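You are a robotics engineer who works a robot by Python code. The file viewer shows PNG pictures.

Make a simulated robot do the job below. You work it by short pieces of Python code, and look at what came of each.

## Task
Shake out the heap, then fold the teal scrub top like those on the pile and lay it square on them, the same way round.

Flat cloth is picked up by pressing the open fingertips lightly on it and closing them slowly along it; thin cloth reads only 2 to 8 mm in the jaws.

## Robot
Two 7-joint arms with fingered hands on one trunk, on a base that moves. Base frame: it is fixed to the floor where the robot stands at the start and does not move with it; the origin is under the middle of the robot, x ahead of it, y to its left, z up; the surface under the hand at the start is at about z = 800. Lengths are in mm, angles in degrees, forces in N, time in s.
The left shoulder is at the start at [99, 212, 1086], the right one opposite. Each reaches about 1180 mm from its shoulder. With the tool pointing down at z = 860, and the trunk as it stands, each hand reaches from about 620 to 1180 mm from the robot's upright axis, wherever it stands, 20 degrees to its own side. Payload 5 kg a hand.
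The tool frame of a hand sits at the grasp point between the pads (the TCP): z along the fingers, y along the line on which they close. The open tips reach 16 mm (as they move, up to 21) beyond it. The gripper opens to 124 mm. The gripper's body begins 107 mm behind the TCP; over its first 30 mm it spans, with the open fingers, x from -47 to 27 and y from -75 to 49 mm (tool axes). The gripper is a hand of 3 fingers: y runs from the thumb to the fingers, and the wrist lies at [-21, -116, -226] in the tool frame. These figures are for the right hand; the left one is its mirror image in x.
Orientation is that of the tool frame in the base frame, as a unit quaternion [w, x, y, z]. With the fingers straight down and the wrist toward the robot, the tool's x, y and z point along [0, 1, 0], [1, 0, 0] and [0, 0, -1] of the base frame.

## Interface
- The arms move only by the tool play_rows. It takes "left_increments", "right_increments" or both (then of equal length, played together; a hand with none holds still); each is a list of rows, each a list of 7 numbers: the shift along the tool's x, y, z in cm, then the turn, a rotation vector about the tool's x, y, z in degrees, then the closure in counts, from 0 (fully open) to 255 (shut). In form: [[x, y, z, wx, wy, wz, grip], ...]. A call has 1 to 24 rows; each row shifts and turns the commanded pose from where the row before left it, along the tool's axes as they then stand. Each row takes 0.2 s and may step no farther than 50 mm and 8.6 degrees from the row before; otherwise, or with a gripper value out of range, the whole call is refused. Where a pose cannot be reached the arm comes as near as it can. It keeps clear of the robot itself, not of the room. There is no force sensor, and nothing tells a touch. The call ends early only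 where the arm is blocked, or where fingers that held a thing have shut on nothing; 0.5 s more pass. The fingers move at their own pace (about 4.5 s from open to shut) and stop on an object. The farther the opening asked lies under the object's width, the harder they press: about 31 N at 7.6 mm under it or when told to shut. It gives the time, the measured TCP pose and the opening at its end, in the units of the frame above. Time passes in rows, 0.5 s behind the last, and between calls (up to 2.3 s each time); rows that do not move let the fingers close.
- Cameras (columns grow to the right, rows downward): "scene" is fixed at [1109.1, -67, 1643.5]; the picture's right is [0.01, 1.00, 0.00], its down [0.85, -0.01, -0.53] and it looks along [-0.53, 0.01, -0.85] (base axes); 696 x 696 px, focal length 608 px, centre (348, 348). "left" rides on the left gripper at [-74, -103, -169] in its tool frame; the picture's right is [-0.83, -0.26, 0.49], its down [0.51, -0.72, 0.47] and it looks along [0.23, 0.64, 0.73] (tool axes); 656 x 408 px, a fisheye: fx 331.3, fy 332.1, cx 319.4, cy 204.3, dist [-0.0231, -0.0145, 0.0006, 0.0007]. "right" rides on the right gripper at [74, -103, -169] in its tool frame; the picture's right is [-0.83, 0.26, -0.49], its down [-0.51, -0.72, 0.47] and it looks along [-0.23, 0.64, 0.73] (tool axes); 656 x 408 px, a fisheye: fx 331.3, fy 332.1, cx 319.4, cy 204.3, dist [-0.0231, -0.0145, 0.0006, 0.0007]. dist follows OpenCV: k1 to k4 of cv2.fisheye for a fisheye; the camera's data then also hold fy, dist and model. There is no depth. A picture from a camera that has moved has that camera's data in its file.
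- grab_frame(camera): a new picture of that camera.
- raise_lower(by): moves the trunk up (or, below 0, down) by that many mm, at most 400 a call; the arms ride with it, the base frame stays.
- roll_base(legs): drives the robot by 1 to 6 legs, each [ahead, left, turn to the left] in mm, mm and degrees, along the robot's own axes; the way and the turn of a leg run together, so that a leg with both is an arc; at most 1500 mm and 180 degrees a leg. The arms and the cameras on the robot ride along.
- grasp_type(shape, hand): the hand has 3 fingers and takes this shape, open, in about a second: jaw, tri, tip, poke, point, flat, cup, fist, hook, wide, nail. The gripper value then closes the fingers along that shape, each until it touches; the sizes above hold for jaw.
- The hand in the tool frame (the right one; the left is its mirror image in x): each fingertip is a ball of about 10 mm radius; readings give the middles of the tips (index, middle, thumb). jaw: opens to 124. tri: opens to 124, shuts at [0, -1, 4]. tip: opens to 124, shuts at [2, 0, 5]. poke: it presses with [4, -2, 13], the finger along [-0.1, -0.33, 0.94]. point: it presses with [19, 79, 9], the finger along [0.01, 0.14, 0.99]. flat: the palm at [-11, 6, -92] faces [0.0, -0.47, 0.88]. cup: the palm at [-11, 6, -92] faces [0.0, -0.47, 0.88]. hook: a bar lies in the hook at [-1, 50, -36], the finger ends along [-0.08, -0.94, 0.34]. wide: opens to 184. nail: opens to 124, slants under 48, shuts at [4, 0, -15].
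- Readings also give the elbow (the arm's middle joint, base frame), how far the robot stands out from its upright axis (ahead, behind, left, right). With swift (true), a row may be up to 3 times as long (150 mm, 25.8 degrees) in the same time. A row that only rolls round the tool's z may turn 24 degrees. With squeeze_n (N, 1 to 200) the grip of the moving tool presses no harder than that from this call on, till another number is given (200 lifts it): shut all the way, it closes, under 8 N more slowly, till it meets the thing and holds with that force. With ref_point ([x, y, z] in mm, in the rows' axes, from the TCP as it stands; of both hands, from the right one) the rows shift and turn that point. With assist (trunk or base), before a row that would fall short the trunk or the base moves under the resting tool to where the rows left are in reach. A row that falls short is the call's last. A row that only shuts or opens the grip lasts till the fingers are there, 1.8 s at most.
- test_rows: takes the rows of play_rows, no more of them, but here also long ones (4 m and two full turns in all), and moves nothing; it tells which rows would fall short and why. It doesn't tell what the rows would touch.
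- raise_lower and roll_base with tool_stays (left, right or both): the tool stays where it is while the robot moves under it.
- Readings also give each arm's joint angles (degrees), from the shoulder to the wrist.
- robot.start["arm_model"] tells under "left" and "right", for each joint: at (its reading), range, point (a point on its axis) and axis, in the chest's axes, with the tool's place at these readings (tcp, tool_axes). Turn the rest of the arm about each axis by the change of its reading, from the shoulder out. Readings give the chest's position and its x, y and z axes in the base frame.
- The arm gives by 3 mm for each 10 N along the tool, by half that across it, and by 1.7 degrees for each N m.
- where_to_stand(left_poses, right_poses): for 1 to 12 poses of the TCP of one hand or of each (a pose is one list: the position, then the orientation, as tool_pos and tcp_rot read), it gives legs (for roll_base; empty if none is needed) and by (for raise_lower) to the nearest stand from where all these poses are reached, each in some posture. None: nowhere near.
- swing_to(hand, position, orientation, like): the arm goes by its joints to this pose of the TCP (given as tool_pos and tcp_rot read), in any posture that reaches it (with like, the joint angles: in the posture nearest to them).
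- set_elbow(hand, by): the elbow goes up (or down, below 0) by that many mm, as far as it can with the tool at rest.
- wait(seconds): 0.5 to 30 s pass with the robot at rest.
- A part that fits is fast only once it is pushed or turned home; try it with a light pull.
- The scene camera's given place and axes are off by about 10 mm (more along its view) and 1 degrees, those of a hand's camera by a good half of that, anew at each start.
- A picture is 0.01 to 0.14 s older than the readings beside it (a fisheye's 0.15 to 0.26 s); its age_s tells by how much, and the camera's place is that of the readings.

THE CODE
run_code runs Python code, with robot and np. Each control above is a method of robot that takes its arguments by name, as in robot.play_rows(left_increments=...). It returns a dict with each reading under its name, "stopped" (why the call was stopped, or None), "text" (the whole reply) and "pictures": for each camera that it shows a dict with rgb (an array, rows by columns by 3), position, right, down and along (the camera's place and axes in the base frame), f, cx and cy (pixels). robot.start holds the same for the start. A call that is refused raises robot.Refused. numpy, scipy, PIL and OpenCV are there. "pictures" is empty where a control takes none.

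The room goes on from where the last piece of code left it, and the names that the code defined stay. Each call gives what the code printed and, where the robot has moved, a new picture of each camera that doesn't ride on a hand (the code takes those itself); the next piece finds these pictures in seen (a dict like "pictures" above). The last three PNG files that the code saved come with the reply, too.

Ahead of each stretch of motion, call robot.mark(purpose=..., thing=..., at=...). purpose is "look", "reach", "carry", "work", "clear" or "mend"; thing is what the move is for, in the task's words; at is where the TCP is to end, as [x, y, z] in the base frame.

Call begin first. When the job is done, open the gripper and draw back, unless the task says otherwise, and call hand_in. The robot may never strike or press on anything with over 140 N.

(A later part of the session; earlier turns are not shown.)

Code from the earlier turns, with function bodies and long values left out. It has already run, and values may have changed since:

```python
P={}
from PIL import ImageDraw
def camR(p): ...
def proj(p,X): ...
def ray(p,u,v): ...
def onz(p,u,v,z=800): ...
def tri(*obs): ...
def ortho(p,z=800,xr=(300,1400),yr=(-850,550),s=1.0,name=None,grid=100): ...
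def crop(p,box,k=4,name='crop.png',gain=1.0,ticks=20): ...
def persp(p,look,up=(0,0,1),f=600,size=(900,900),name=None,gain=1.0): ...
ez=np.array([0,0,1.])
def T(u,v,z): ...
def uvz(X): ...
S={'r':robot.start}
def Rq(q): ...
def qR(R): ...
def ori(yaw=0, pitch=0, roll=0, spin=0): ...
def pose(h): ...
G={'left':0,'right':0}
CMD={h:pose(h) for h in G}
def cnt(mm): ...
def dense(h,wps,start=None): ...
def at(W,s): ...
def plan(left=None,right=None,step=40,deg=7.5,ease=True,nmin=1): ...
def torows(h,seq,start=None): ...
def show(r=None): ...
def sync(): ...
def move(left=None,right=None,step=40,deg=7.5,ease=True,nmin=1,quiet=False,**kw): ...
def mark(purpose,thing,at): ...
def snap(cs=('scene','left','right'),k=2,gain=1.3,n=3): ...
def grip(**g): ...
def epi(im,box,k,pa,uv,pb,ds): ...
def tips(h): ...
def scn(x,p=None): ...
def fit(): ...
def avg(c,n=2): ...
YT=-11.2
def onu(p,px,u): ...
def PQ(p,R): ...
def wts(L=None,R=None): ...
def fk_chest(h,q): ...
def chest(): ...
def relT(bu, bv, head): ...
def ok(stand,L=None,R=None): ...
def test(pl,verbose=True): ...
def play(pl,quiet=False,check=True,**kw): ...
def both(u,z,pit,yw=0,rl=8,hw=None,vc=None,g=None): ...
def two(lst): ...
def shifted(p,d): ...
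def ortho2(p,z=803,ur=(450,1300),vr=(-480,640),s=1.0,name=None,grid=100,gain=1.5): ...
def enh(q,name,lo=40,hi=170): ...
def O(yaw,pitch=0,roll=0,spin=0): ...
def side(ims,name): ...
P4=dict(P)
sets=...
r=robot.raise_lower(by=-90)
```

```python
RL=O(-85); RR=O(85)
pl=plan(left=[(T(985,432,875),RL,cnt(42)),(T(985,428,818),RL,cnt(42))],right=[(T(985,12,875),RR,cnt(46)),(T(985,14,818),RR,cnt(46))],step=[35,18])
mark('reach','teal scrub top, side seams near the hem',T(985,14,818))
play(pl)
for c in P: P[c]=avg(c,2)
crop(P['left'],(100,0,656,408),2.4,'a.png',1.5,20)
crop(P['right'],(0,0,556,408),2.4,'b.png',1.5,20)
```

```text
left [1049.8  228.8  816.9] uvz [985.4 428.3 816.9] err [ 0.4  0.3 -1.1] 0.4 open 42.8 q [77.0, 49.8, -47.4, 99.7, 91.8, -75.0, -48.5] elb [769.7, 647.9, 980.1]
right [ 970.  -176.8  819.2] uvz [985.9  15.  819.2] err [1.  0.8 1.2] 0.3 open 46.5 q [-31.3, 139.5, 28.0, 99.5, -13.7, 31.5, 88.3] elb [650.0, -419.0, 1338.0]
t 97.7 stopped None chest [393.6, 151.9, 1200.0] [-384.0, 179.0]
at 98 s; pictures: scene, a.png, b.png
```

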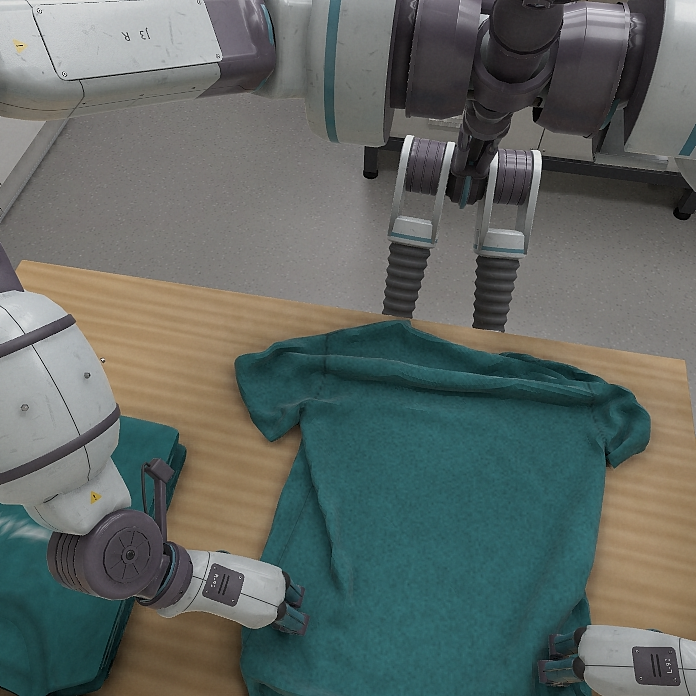

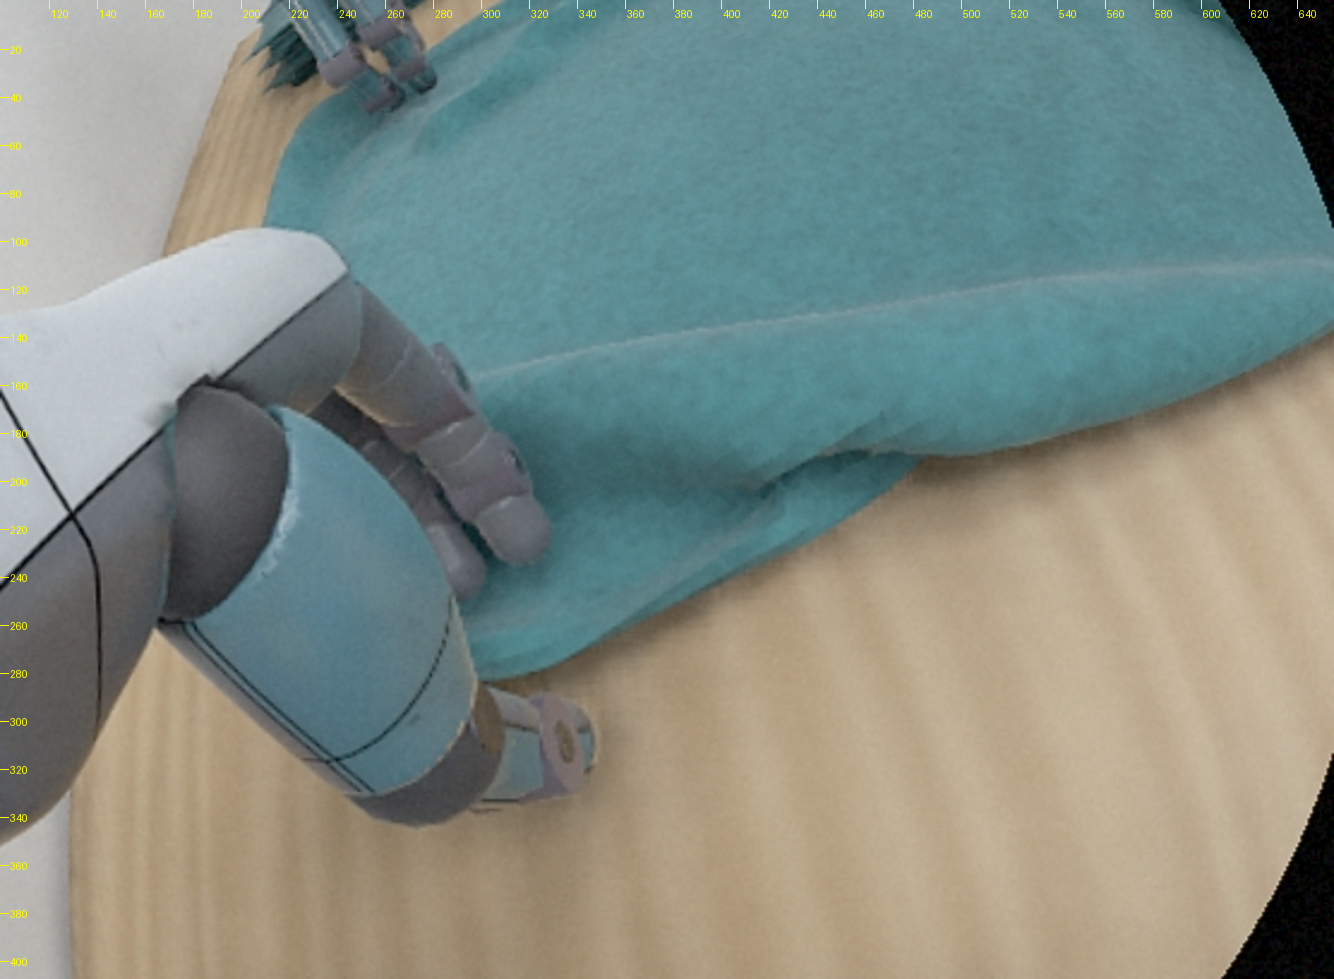

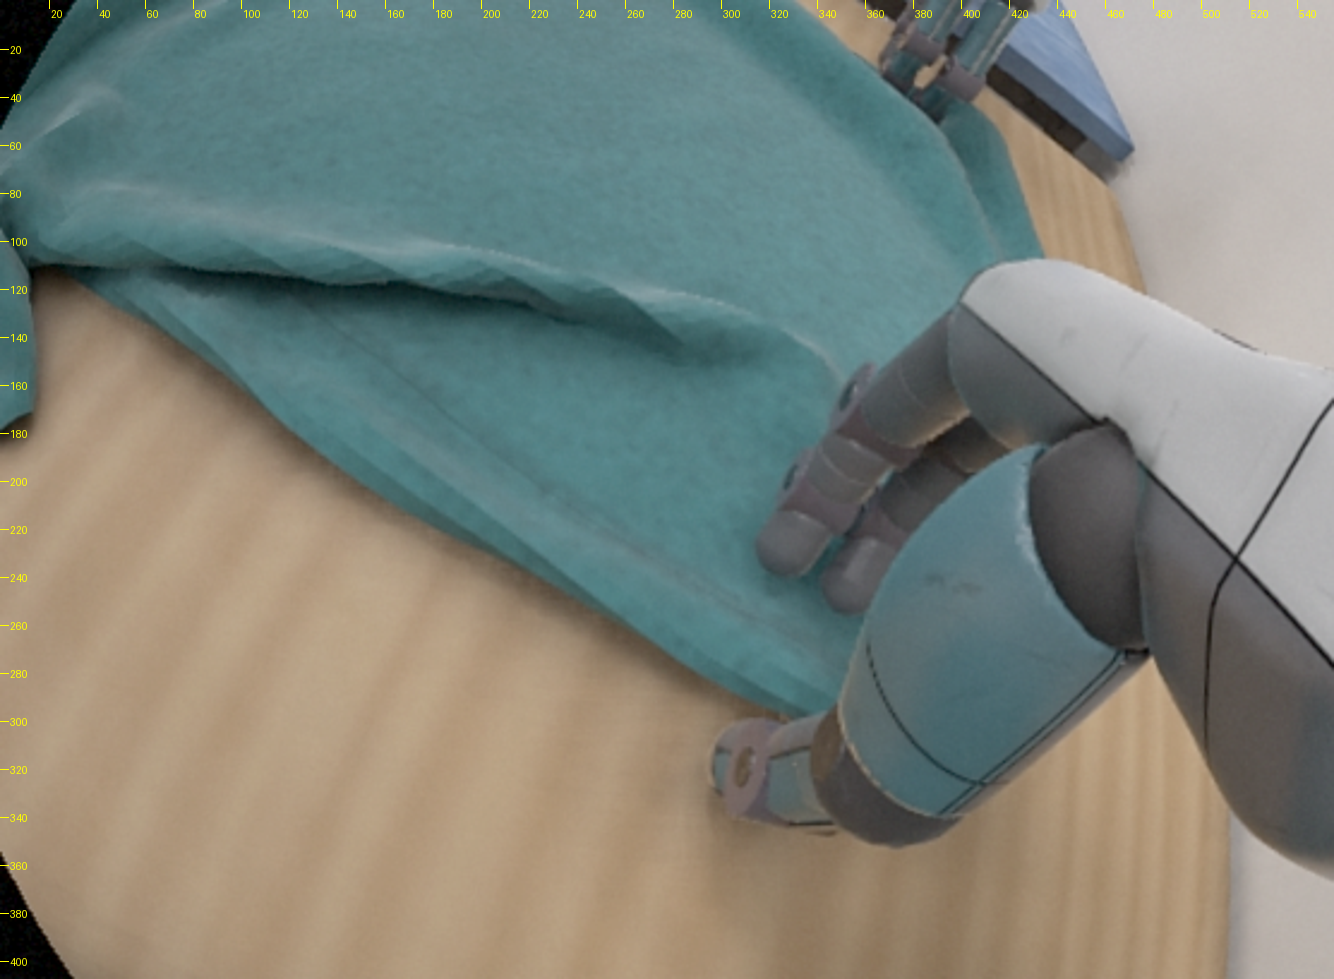

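```python
def closing(h,shift,n=9,dz=0,g=255):
    p,R=CMD[h]; return [(p+np.array(shift)*min(1,(i+1)/(n-1))+ez*dz,R,g) for i in range(n)]
mark('work','teal scrub top, pinch the side seams',T(985,14,818))
play({'left':closing('left',T(0,-14,0),10,-1),'right':closing('right',T(0,2,0),10)})
mark('work','teal scrub top, lift the hem free',T(960,5,985))
move(left=[(T(980,420,880),O(-85,5)),(T(955,450,985),O(-80,10))],right=[(T(980,14,880),O(85,5)),(T(955,10,985),O(80,10))],step=[22,30])
for c in P: P[c]=avg(c,2)
crop(P['left'],(0,0,656,408),2,'a.png',1.5,20)
crop(P['right'],(0,0,656,408),2,'b.png',1.5,20)
```

```text
left [1047.2  215.8  815.6] uvz [985.3 415.1 815.6] err [ 0.5  1.  -1.4] 0.3 open 0.0 q [77.2, 48.7, -47.8, 100.0, 90.8, -74.9, -47.3] elb [774.1, 640.0, 975.9]
right [ 970.5 -175.6  819.8] uvz [986.1  16.2 819.8] err [1.2 0.  1.8] 0.4 open 0.0 q [-31.1, 139.8, 27.9, 99.5, -13.7, 31.5, 88.5] elb [652.1, -417.0, 1339.1]
t 101.0 stopped None chest [393.4, 151.7, 1199.9] [-384.0, 179.0]
left [1025.   256.3  983.3] uvz [955.7 450.5 983.3] err [ 0.8  0.4 -1.7] 0.3 open 0.0 q [79.8, 57.7, -36.9, 108.1, 104.9, -75.4, -40.3] elb [750.1, 698.0, 1032.9]
right [ 938.7 -174.7  983.4] uvz [954.8  11.  983.4] err [-0.1  1.  -1.6] 0.2 open 0.0 q [-12.8, 129.6, 25.8, 108.7, -11.1, 36.6, 95.4] elb [537.1, -458.1, 1398.2]
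t 103.3 stopped None chest [394.1, 152.0, 1200.3] [-384.0, 179.0]
at 104 s; pictures: scene, a.png, b.png
```

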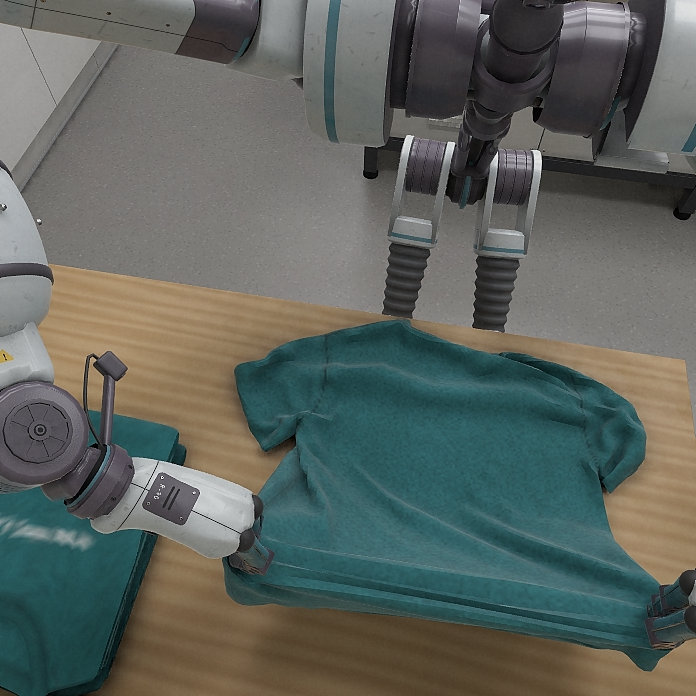

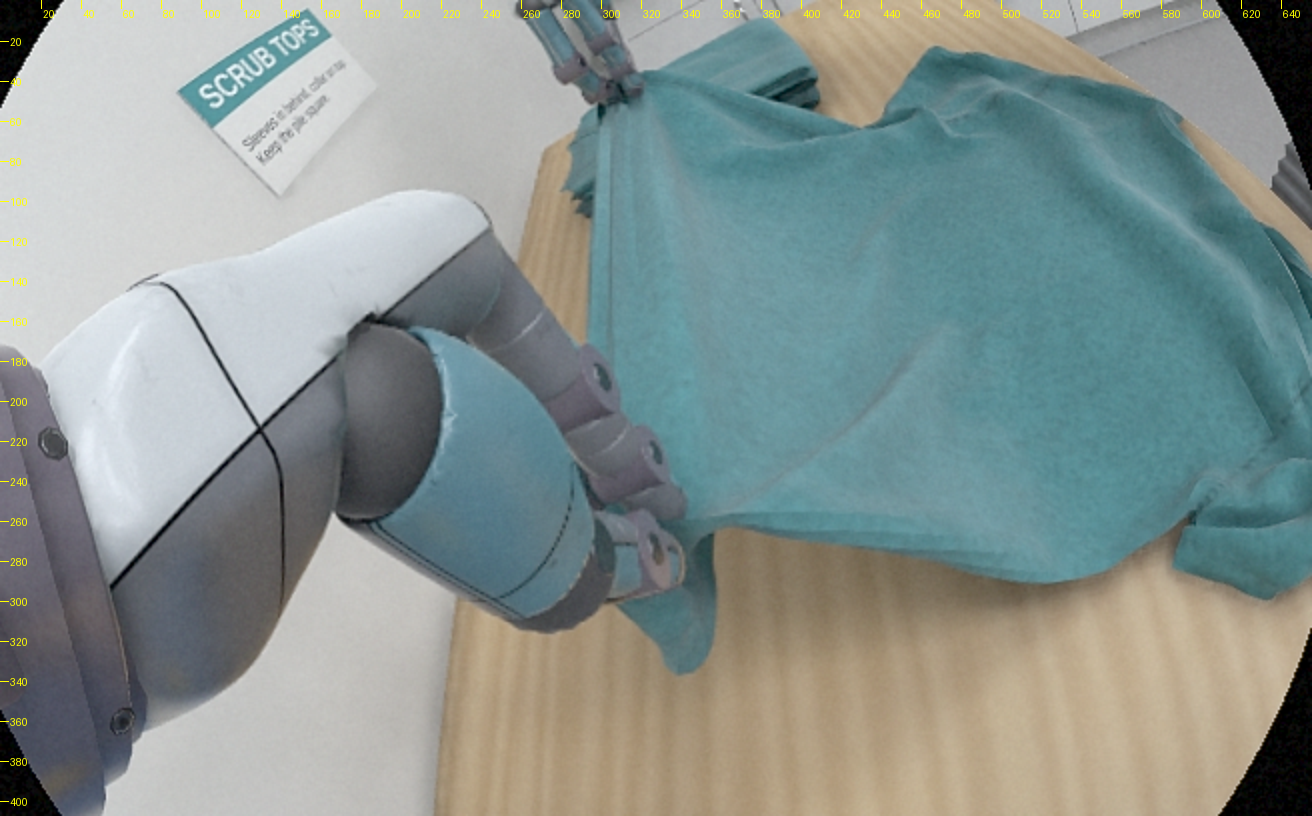

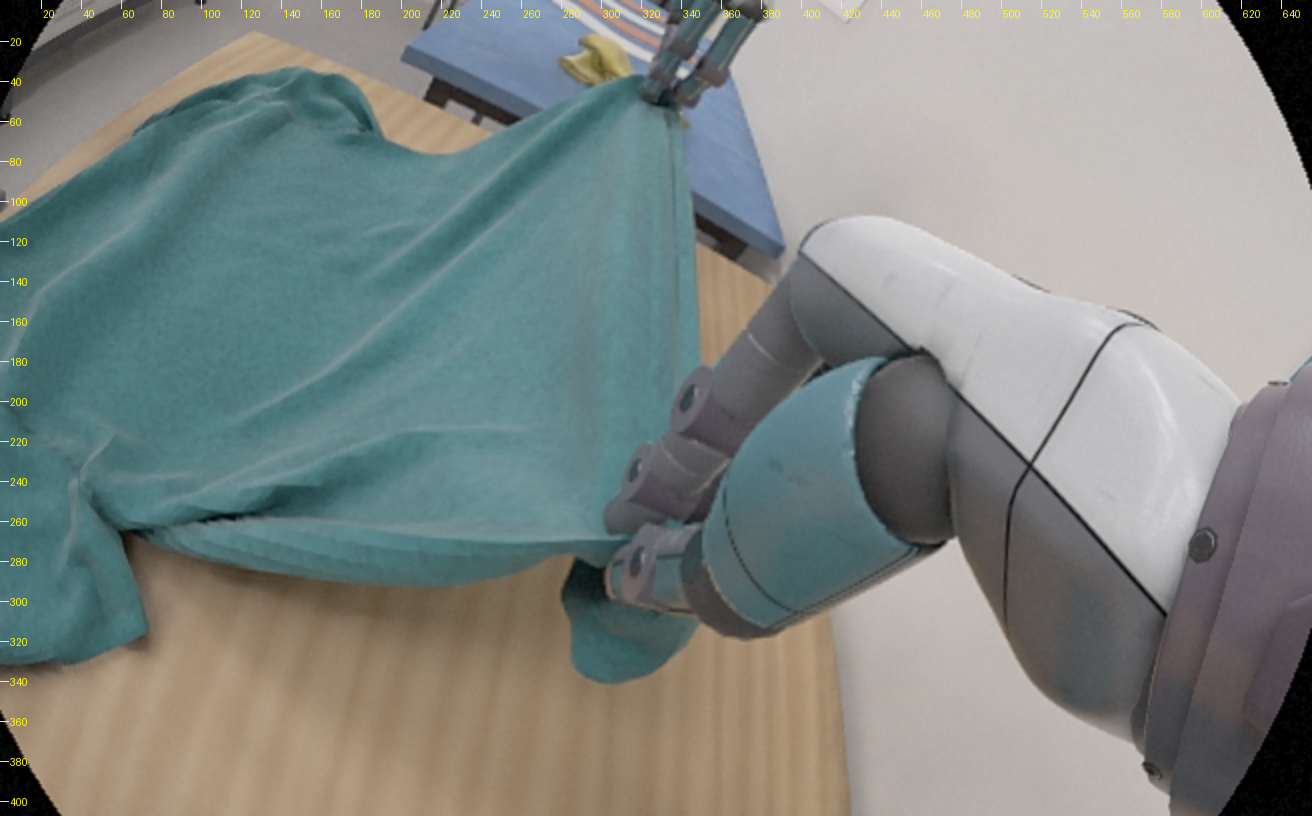

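```python
for a,b,c in [((648,670),(343,335),'left'),((236,603),(305,340),'right'),((225,575),(283,300),'right')]:
    X,e=tri((P['scene'],*a),(P[c],*b)); print(uvz(X),e)
crop(P['scene'],(200,300,696,696),2.8,'a.png',1.7,20)
```

```text
[993.5 465.1 894. ] [13.7, 13.7]
[1007.9    3.5  874.9] [7.4, 7.4]
[973.2   1.4 923.5] [23.7, 23.7]
at 104 s; pictures: a.png
```

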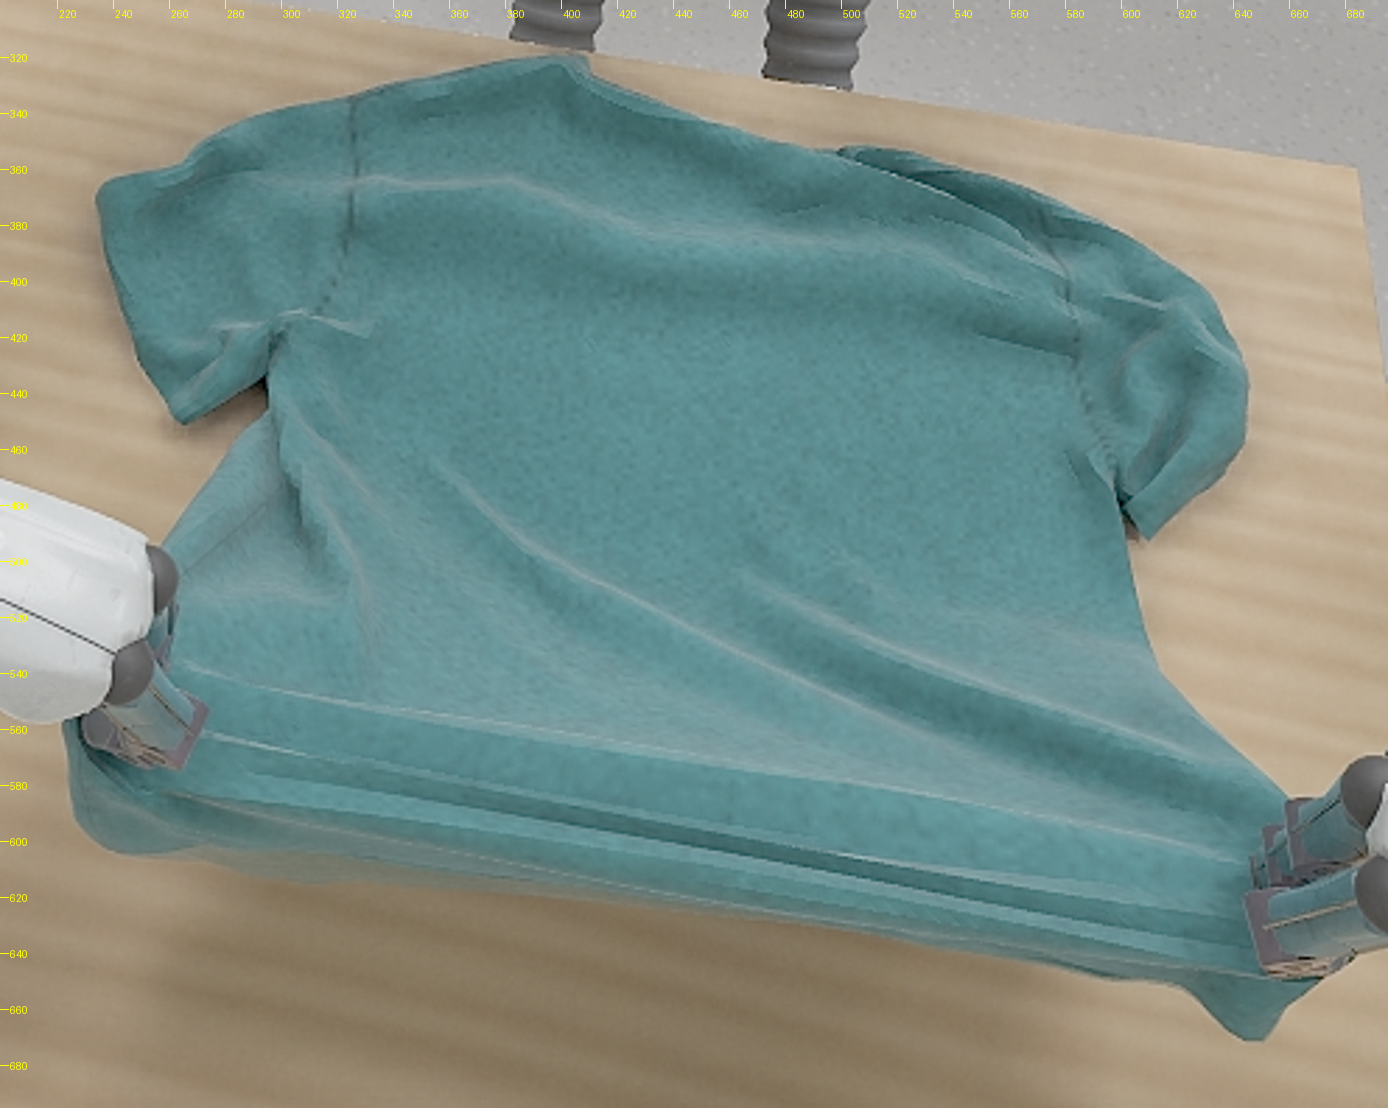

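```python
def LR(u,z,vl=448,vr=12,yaw=80,pit=10,rl=0,g=None): return (T(u,vl,z),O(-yaw,pit,rl),g),(T(u,vr,z),O(yaw,pit,-rl),g)
pl=plan(**two([LR(1000,970),LR(1005,935),LR(950,870),LR(905,828)]),step=[22,18,24,22])
mark('work','teal scrub top, lay the hem outward',T(905,12,828))
play(pl)
for c in P: P[c]=avg(c,2)
crop(P['left'],(0,0,656,408),2,'a.png',1.5,20)
crop(P['right'],(0,0,656,408),2,'b.png',1.5,20)
ortho2(P['scene'],z=812,ur=(450,1120),vr=(-200,620),s=1.6,name='c.png',grid=50)
```

```text
left [975.4 264.  826.8] uvz [905.5 448.4 826.8] err [ 0.6  0.3 -1.2] 0.4 open 0.0 q [63.0, 61.4, -38.6, 112.3, 100.0, -62.4, -48.7] elb [685.0, 726.8, 994.0]
right [ 891.1 -163.5  828.1] uvz [905.9  12.7 828.1] err [1.  0.5 0.1] 0.2 open 0.0 q [-28.2, 126.0, 26.8, 112.7, -12.8, 24.5, 84.7] elb [559.9, -482.1, 1314.2]
t 107.0 stopped None chest [393.9, 152.0, 1200.0] [-384.0, 179.0]
at 107 s; pictures: scene, a.png, b.png, c.png
```

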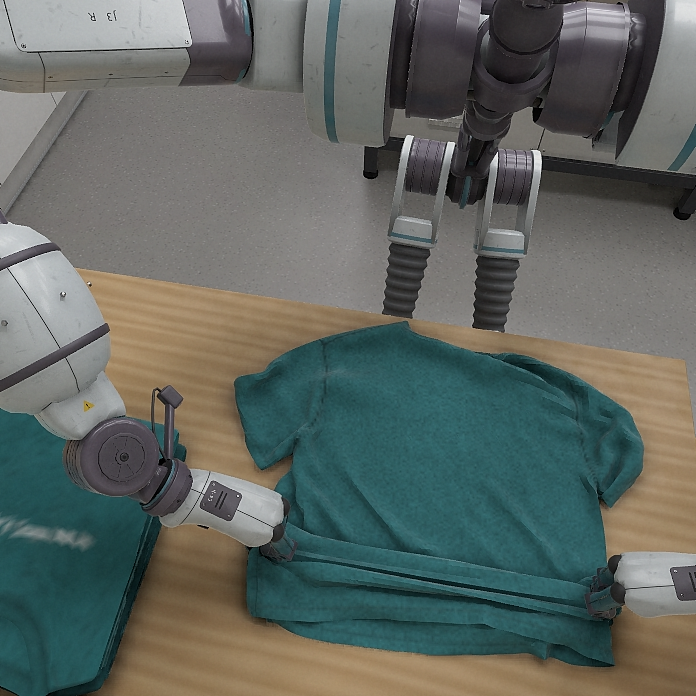

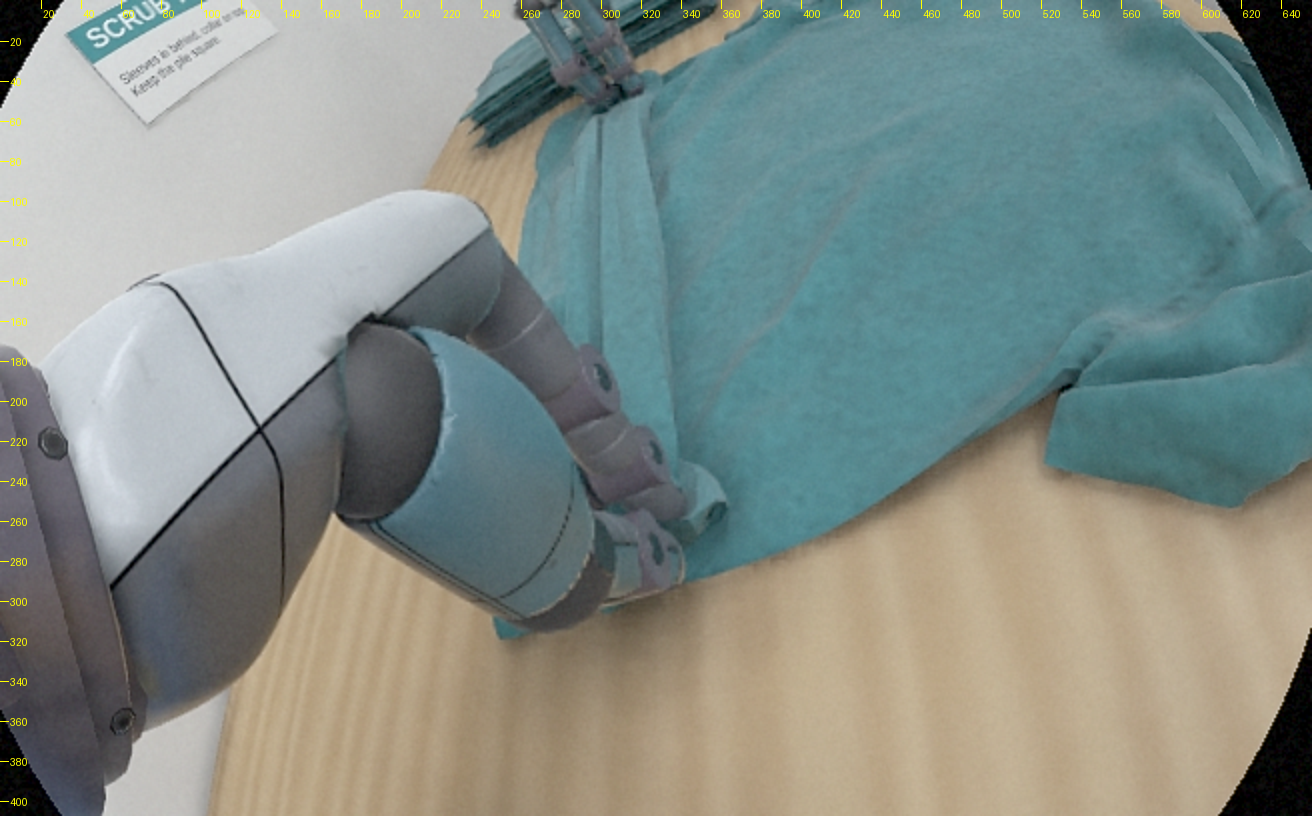

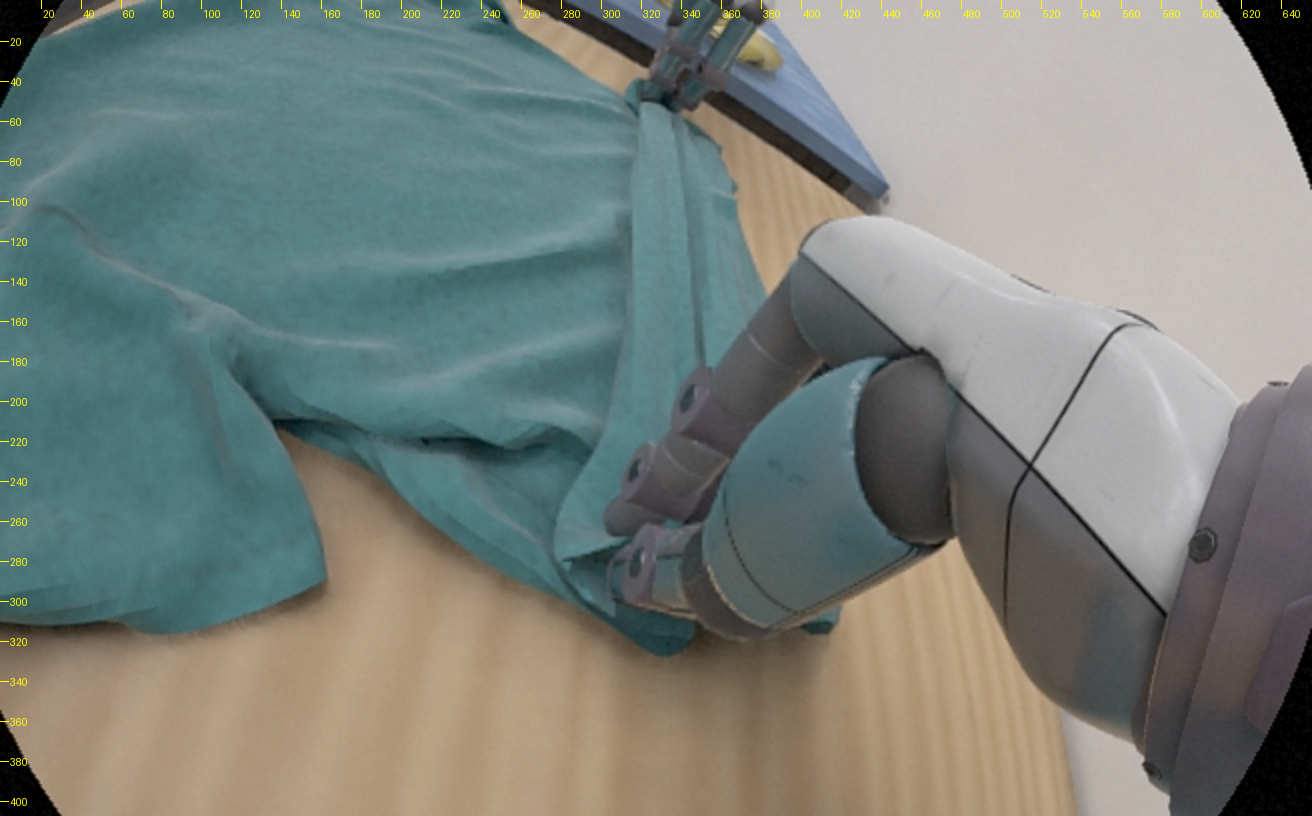

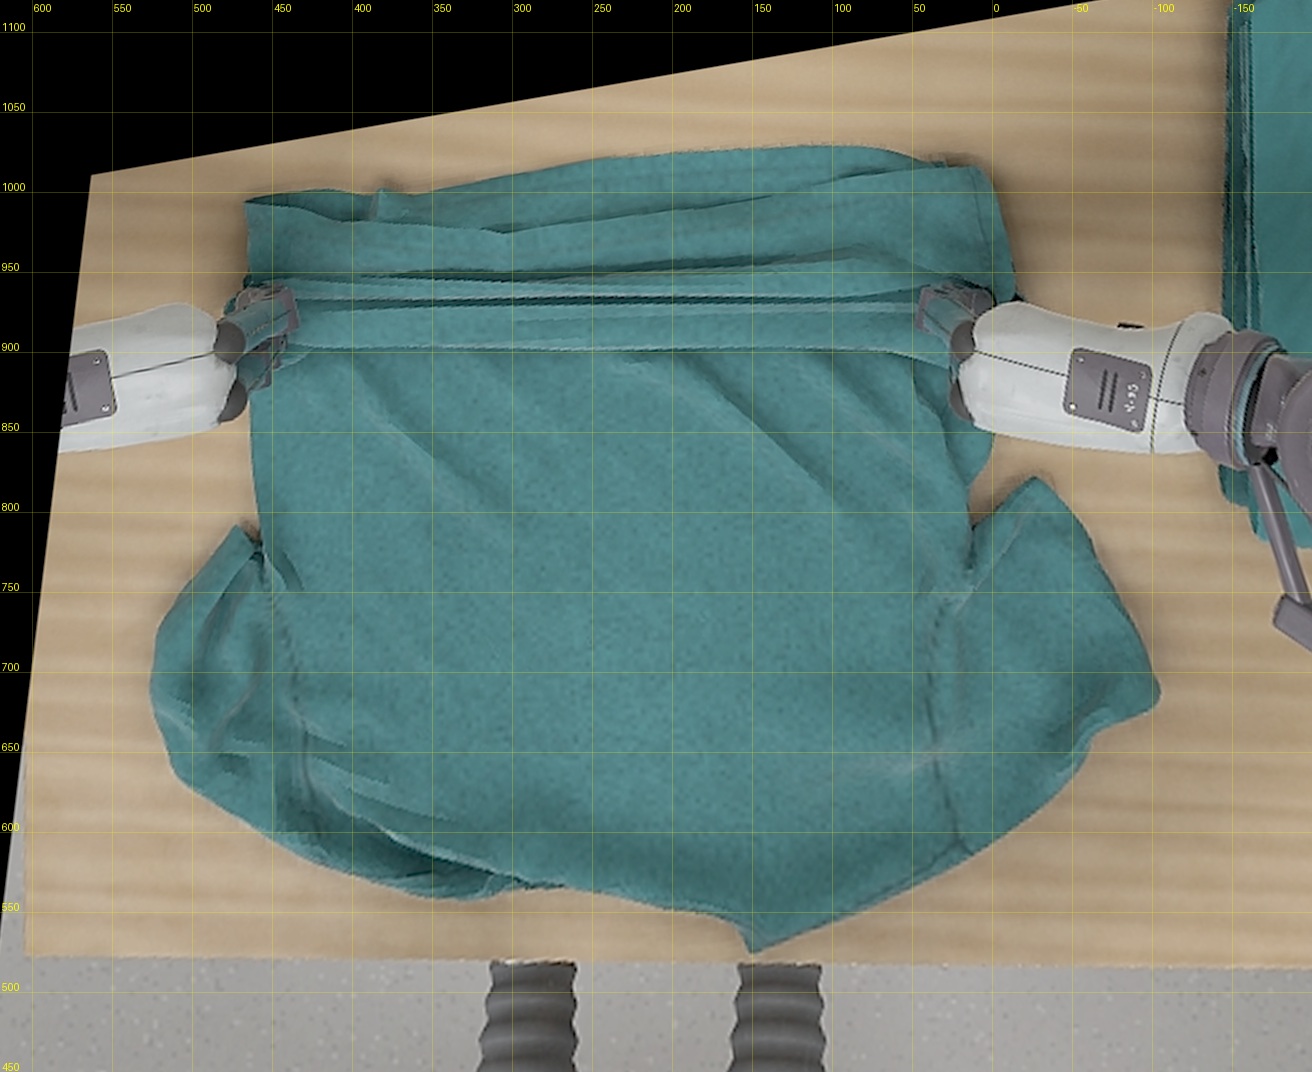

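```python
mark('clear','teal scrub top, let go of the side seams',T(905,12,828))
grip(left=cnt(30),right=cnt(30))
RL=O(-88); RR=O(86)
pl=plan(left=[(T(910,456,870),O(-82,8),cnt(44)),(T(970,464,880),RL,cnt(44))],right=[(T(910,4,870),O(82,8),cnt(44)),(T(988,4,880),RR,cnt(44))],step=[22,30])
mark('reach','teal scrub top, hem corners',T(988,4,880))
play(pl)
for c in P: P[c]=avg(c,3)
crop(P['left'],(150,100,500,408),3,'a.png',1.5,20)
crop(P['right'],(150,100,500,408),3,'b.png',1.5,20)
ortho2(P['scene'],z=815,ur=(800,1120),vr=(-100,560),s=2,name='c.png',grid=20)
```

```text
left [975.5 263.9 826.4] uvz [905.7 448.3 826.4] err [ 0.7  0.2 -1.6] 0.4 open 32.7 q [63.0, 61.3, -38.7, 112.2, 99.9, -62.5, -48.6] elb [685.9, 727.0, 994.0]
right [ 891.  -164.1  827.3] uvz [905.9  12.1 827.3] err [ 0.9 -0.1 -0.7] 0.2 open 32.9 q [-28.2, 126.1, 26.7, 112.6, -12.8, 24.5, 84.8] elb [559.9, -482.2, 1315.1]
t 108.5 stopped None chest [394.0, 151.9, 1199.9] [-384.0, 179.0]
left [1041.5  267.3  878.5] uvz [969.7 464.5 878.5] err [-0.2  0.5 -1.5] 0.4 open 44.5 q [78.6, 53.5, -43.2, 102.1, 97.3, -80.8, -50.3] elb [763.0, 671.1, 1005.0]
right [ 970.5 -187.8  879.5] uvz [988.5   4.3 879.5] err [ 0.5  0.2 -0.5] 0.3 open 43.5 q [-24.8, 138.5, 26.9, 100.2, -14.7, 36.7, 91.0] elb [626.1, -420.9, 1372.0]
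t 110.5 stopped None chest [393.9, 152.0, 1199.8] [-384.0, 179.0]
at 111 s; pictures: scene, a.png, b.png, c.png
```

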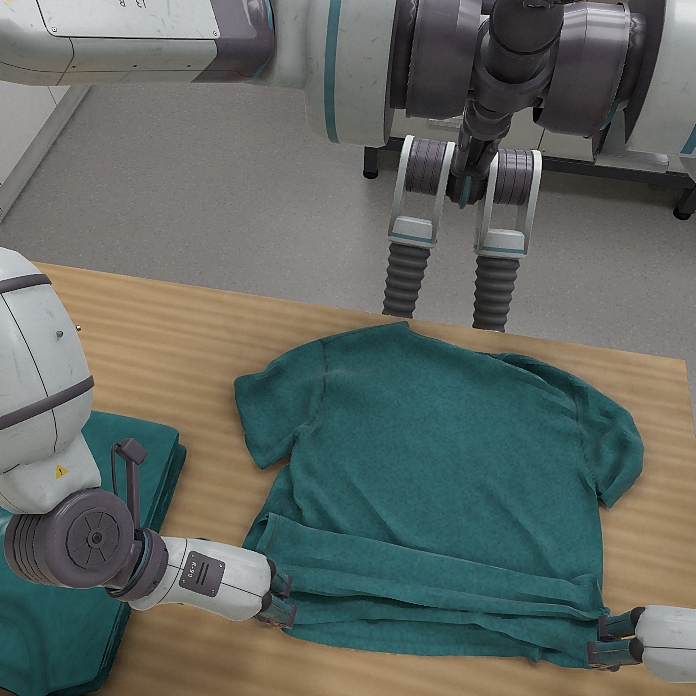

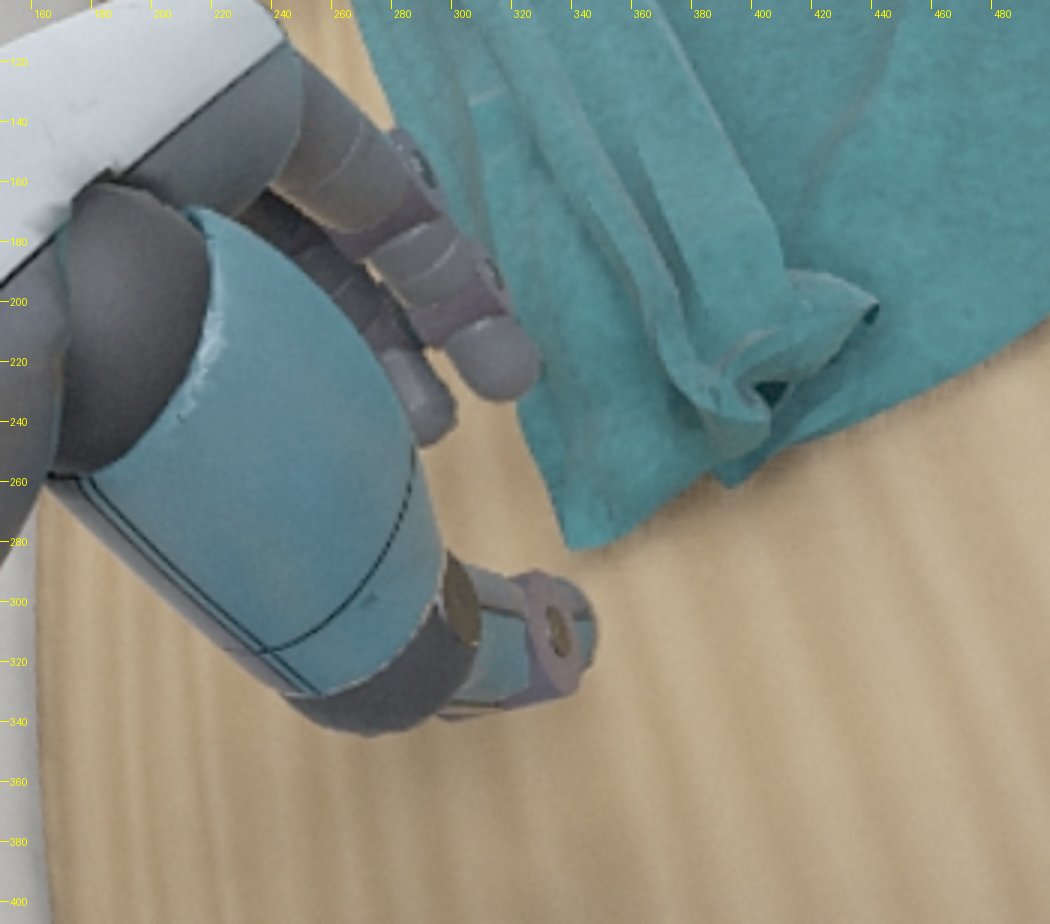

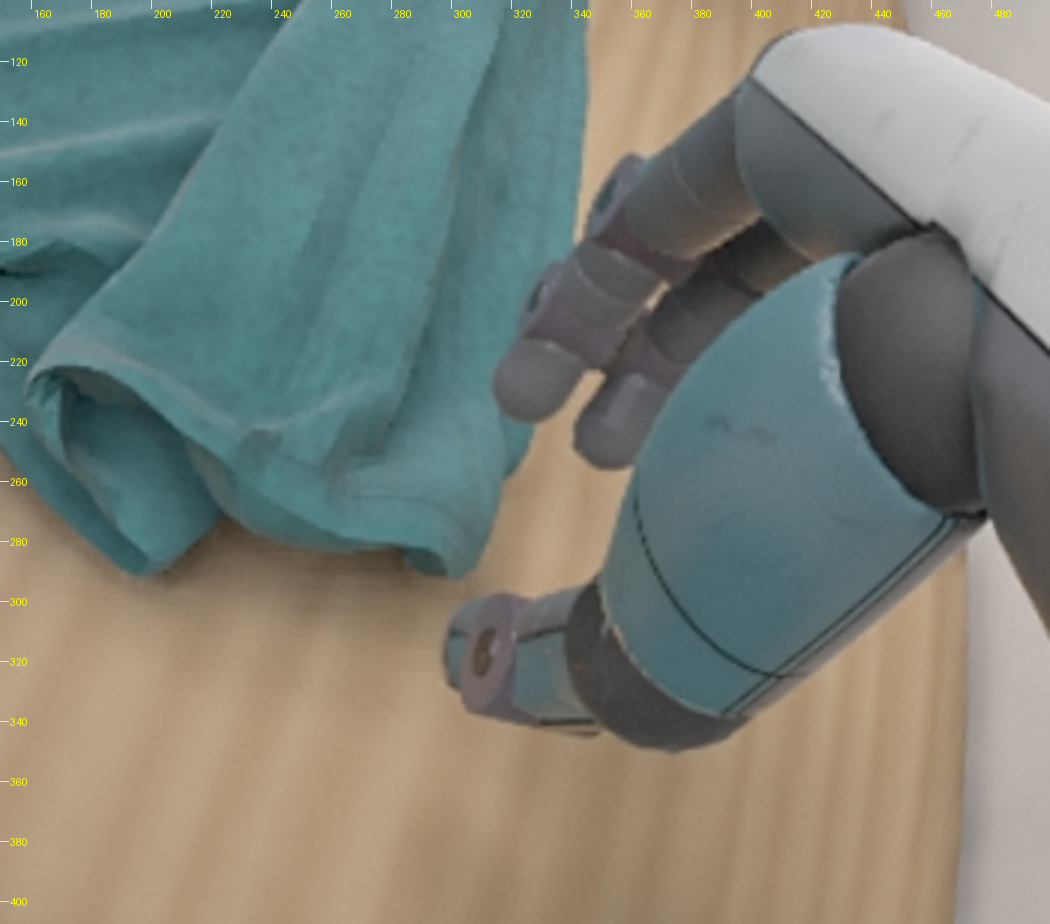

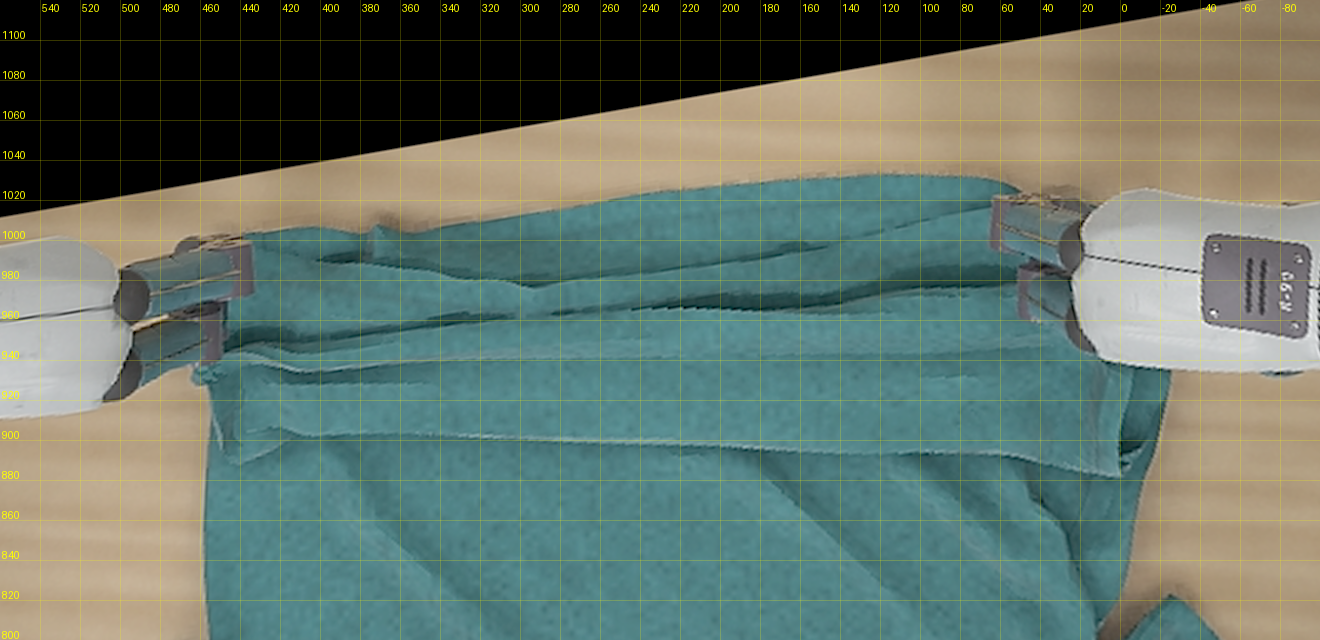

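```python
def dots(im,pts,ur,vr,s,col=(255,0,0)):
    d=ImageDraw.Draw(im)
    for X in pts:
        u,v,_=uvz(X); x=(vr[1]-v)*s; y=(ur[1]-u)*s; d.ellipse([x-10*s,y-10*s,x+10*s,y+10*s],outline=col)
    return im
a=dots(ortho2(P['left'],z=810,ur=(860,1060),vr=(340,540),s=3.4,grid=20),tips('left'),(860,1060),(340,540),3.4)
b=dots(ortho2(P['right'],z=815,ur=(860,1060),vr=(-70,130),s=3.4,grid=20),tips('right'),(860,1060),(-70,130),3.4)
side([a,b],'a.png')
```

```text
at 111 s; pictures: a.png
```

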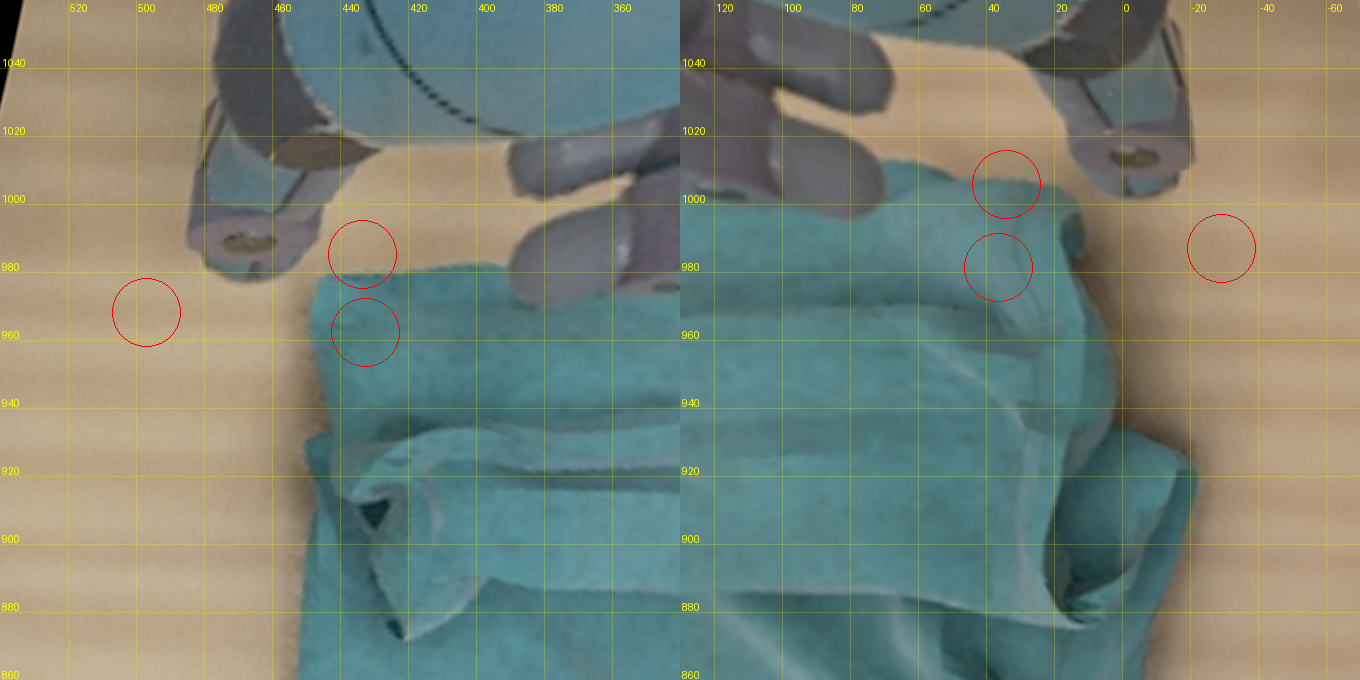

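```python
ims=[]
for h in G:
    box=(250,170,400,360); k=4.5
    im=crop(P[h],box,k,None,1.5,10); d=ImageDraw.Draw(im)
    for X in tips(h):
        q=proj(P[h],X); rr=331*10/np.linalg.norm(X-P[h]['position'])*k; x=(q[0]-box[0]+.5)*k; y=(q[1]-box[1]+.5)*k
        d.ellipse([x-rr,y-rr,x+rr,y+rr],outline=(255,0,0)); print(h,q.round(1))
    ims.append(im)
side(ims,'a.png')
ims=[]
for h,box in (('left',(560,580,696,696)),('right',(200,540,336,656))):
    k=5; im=crop(P['scene'],box,k,None,1.5,10); d=ImageDraw.Draw(im)
    for X in tips(h):
        q=proj(P['scene'],X); rr=608*10/np.linalg.norm(X-P['scene']['position'])*k; x=(q[0]-box[0]+.5)*k; y=(q[1]-box[1]+.5)*k
        d.ellipse([x-rr,y-rr,x+rr,y+rr],outline=(255,0,0))
    ims.append(im)
side(ims,'b.png')
```

```text
left [314.2 230.9]
left [287.1 245.6]
left [326.8 318.1]
right [323.8 230.2]
right [352.9 246.8]
right [311.  321.1]
at 111 s; pictures: a.png, b.png
```

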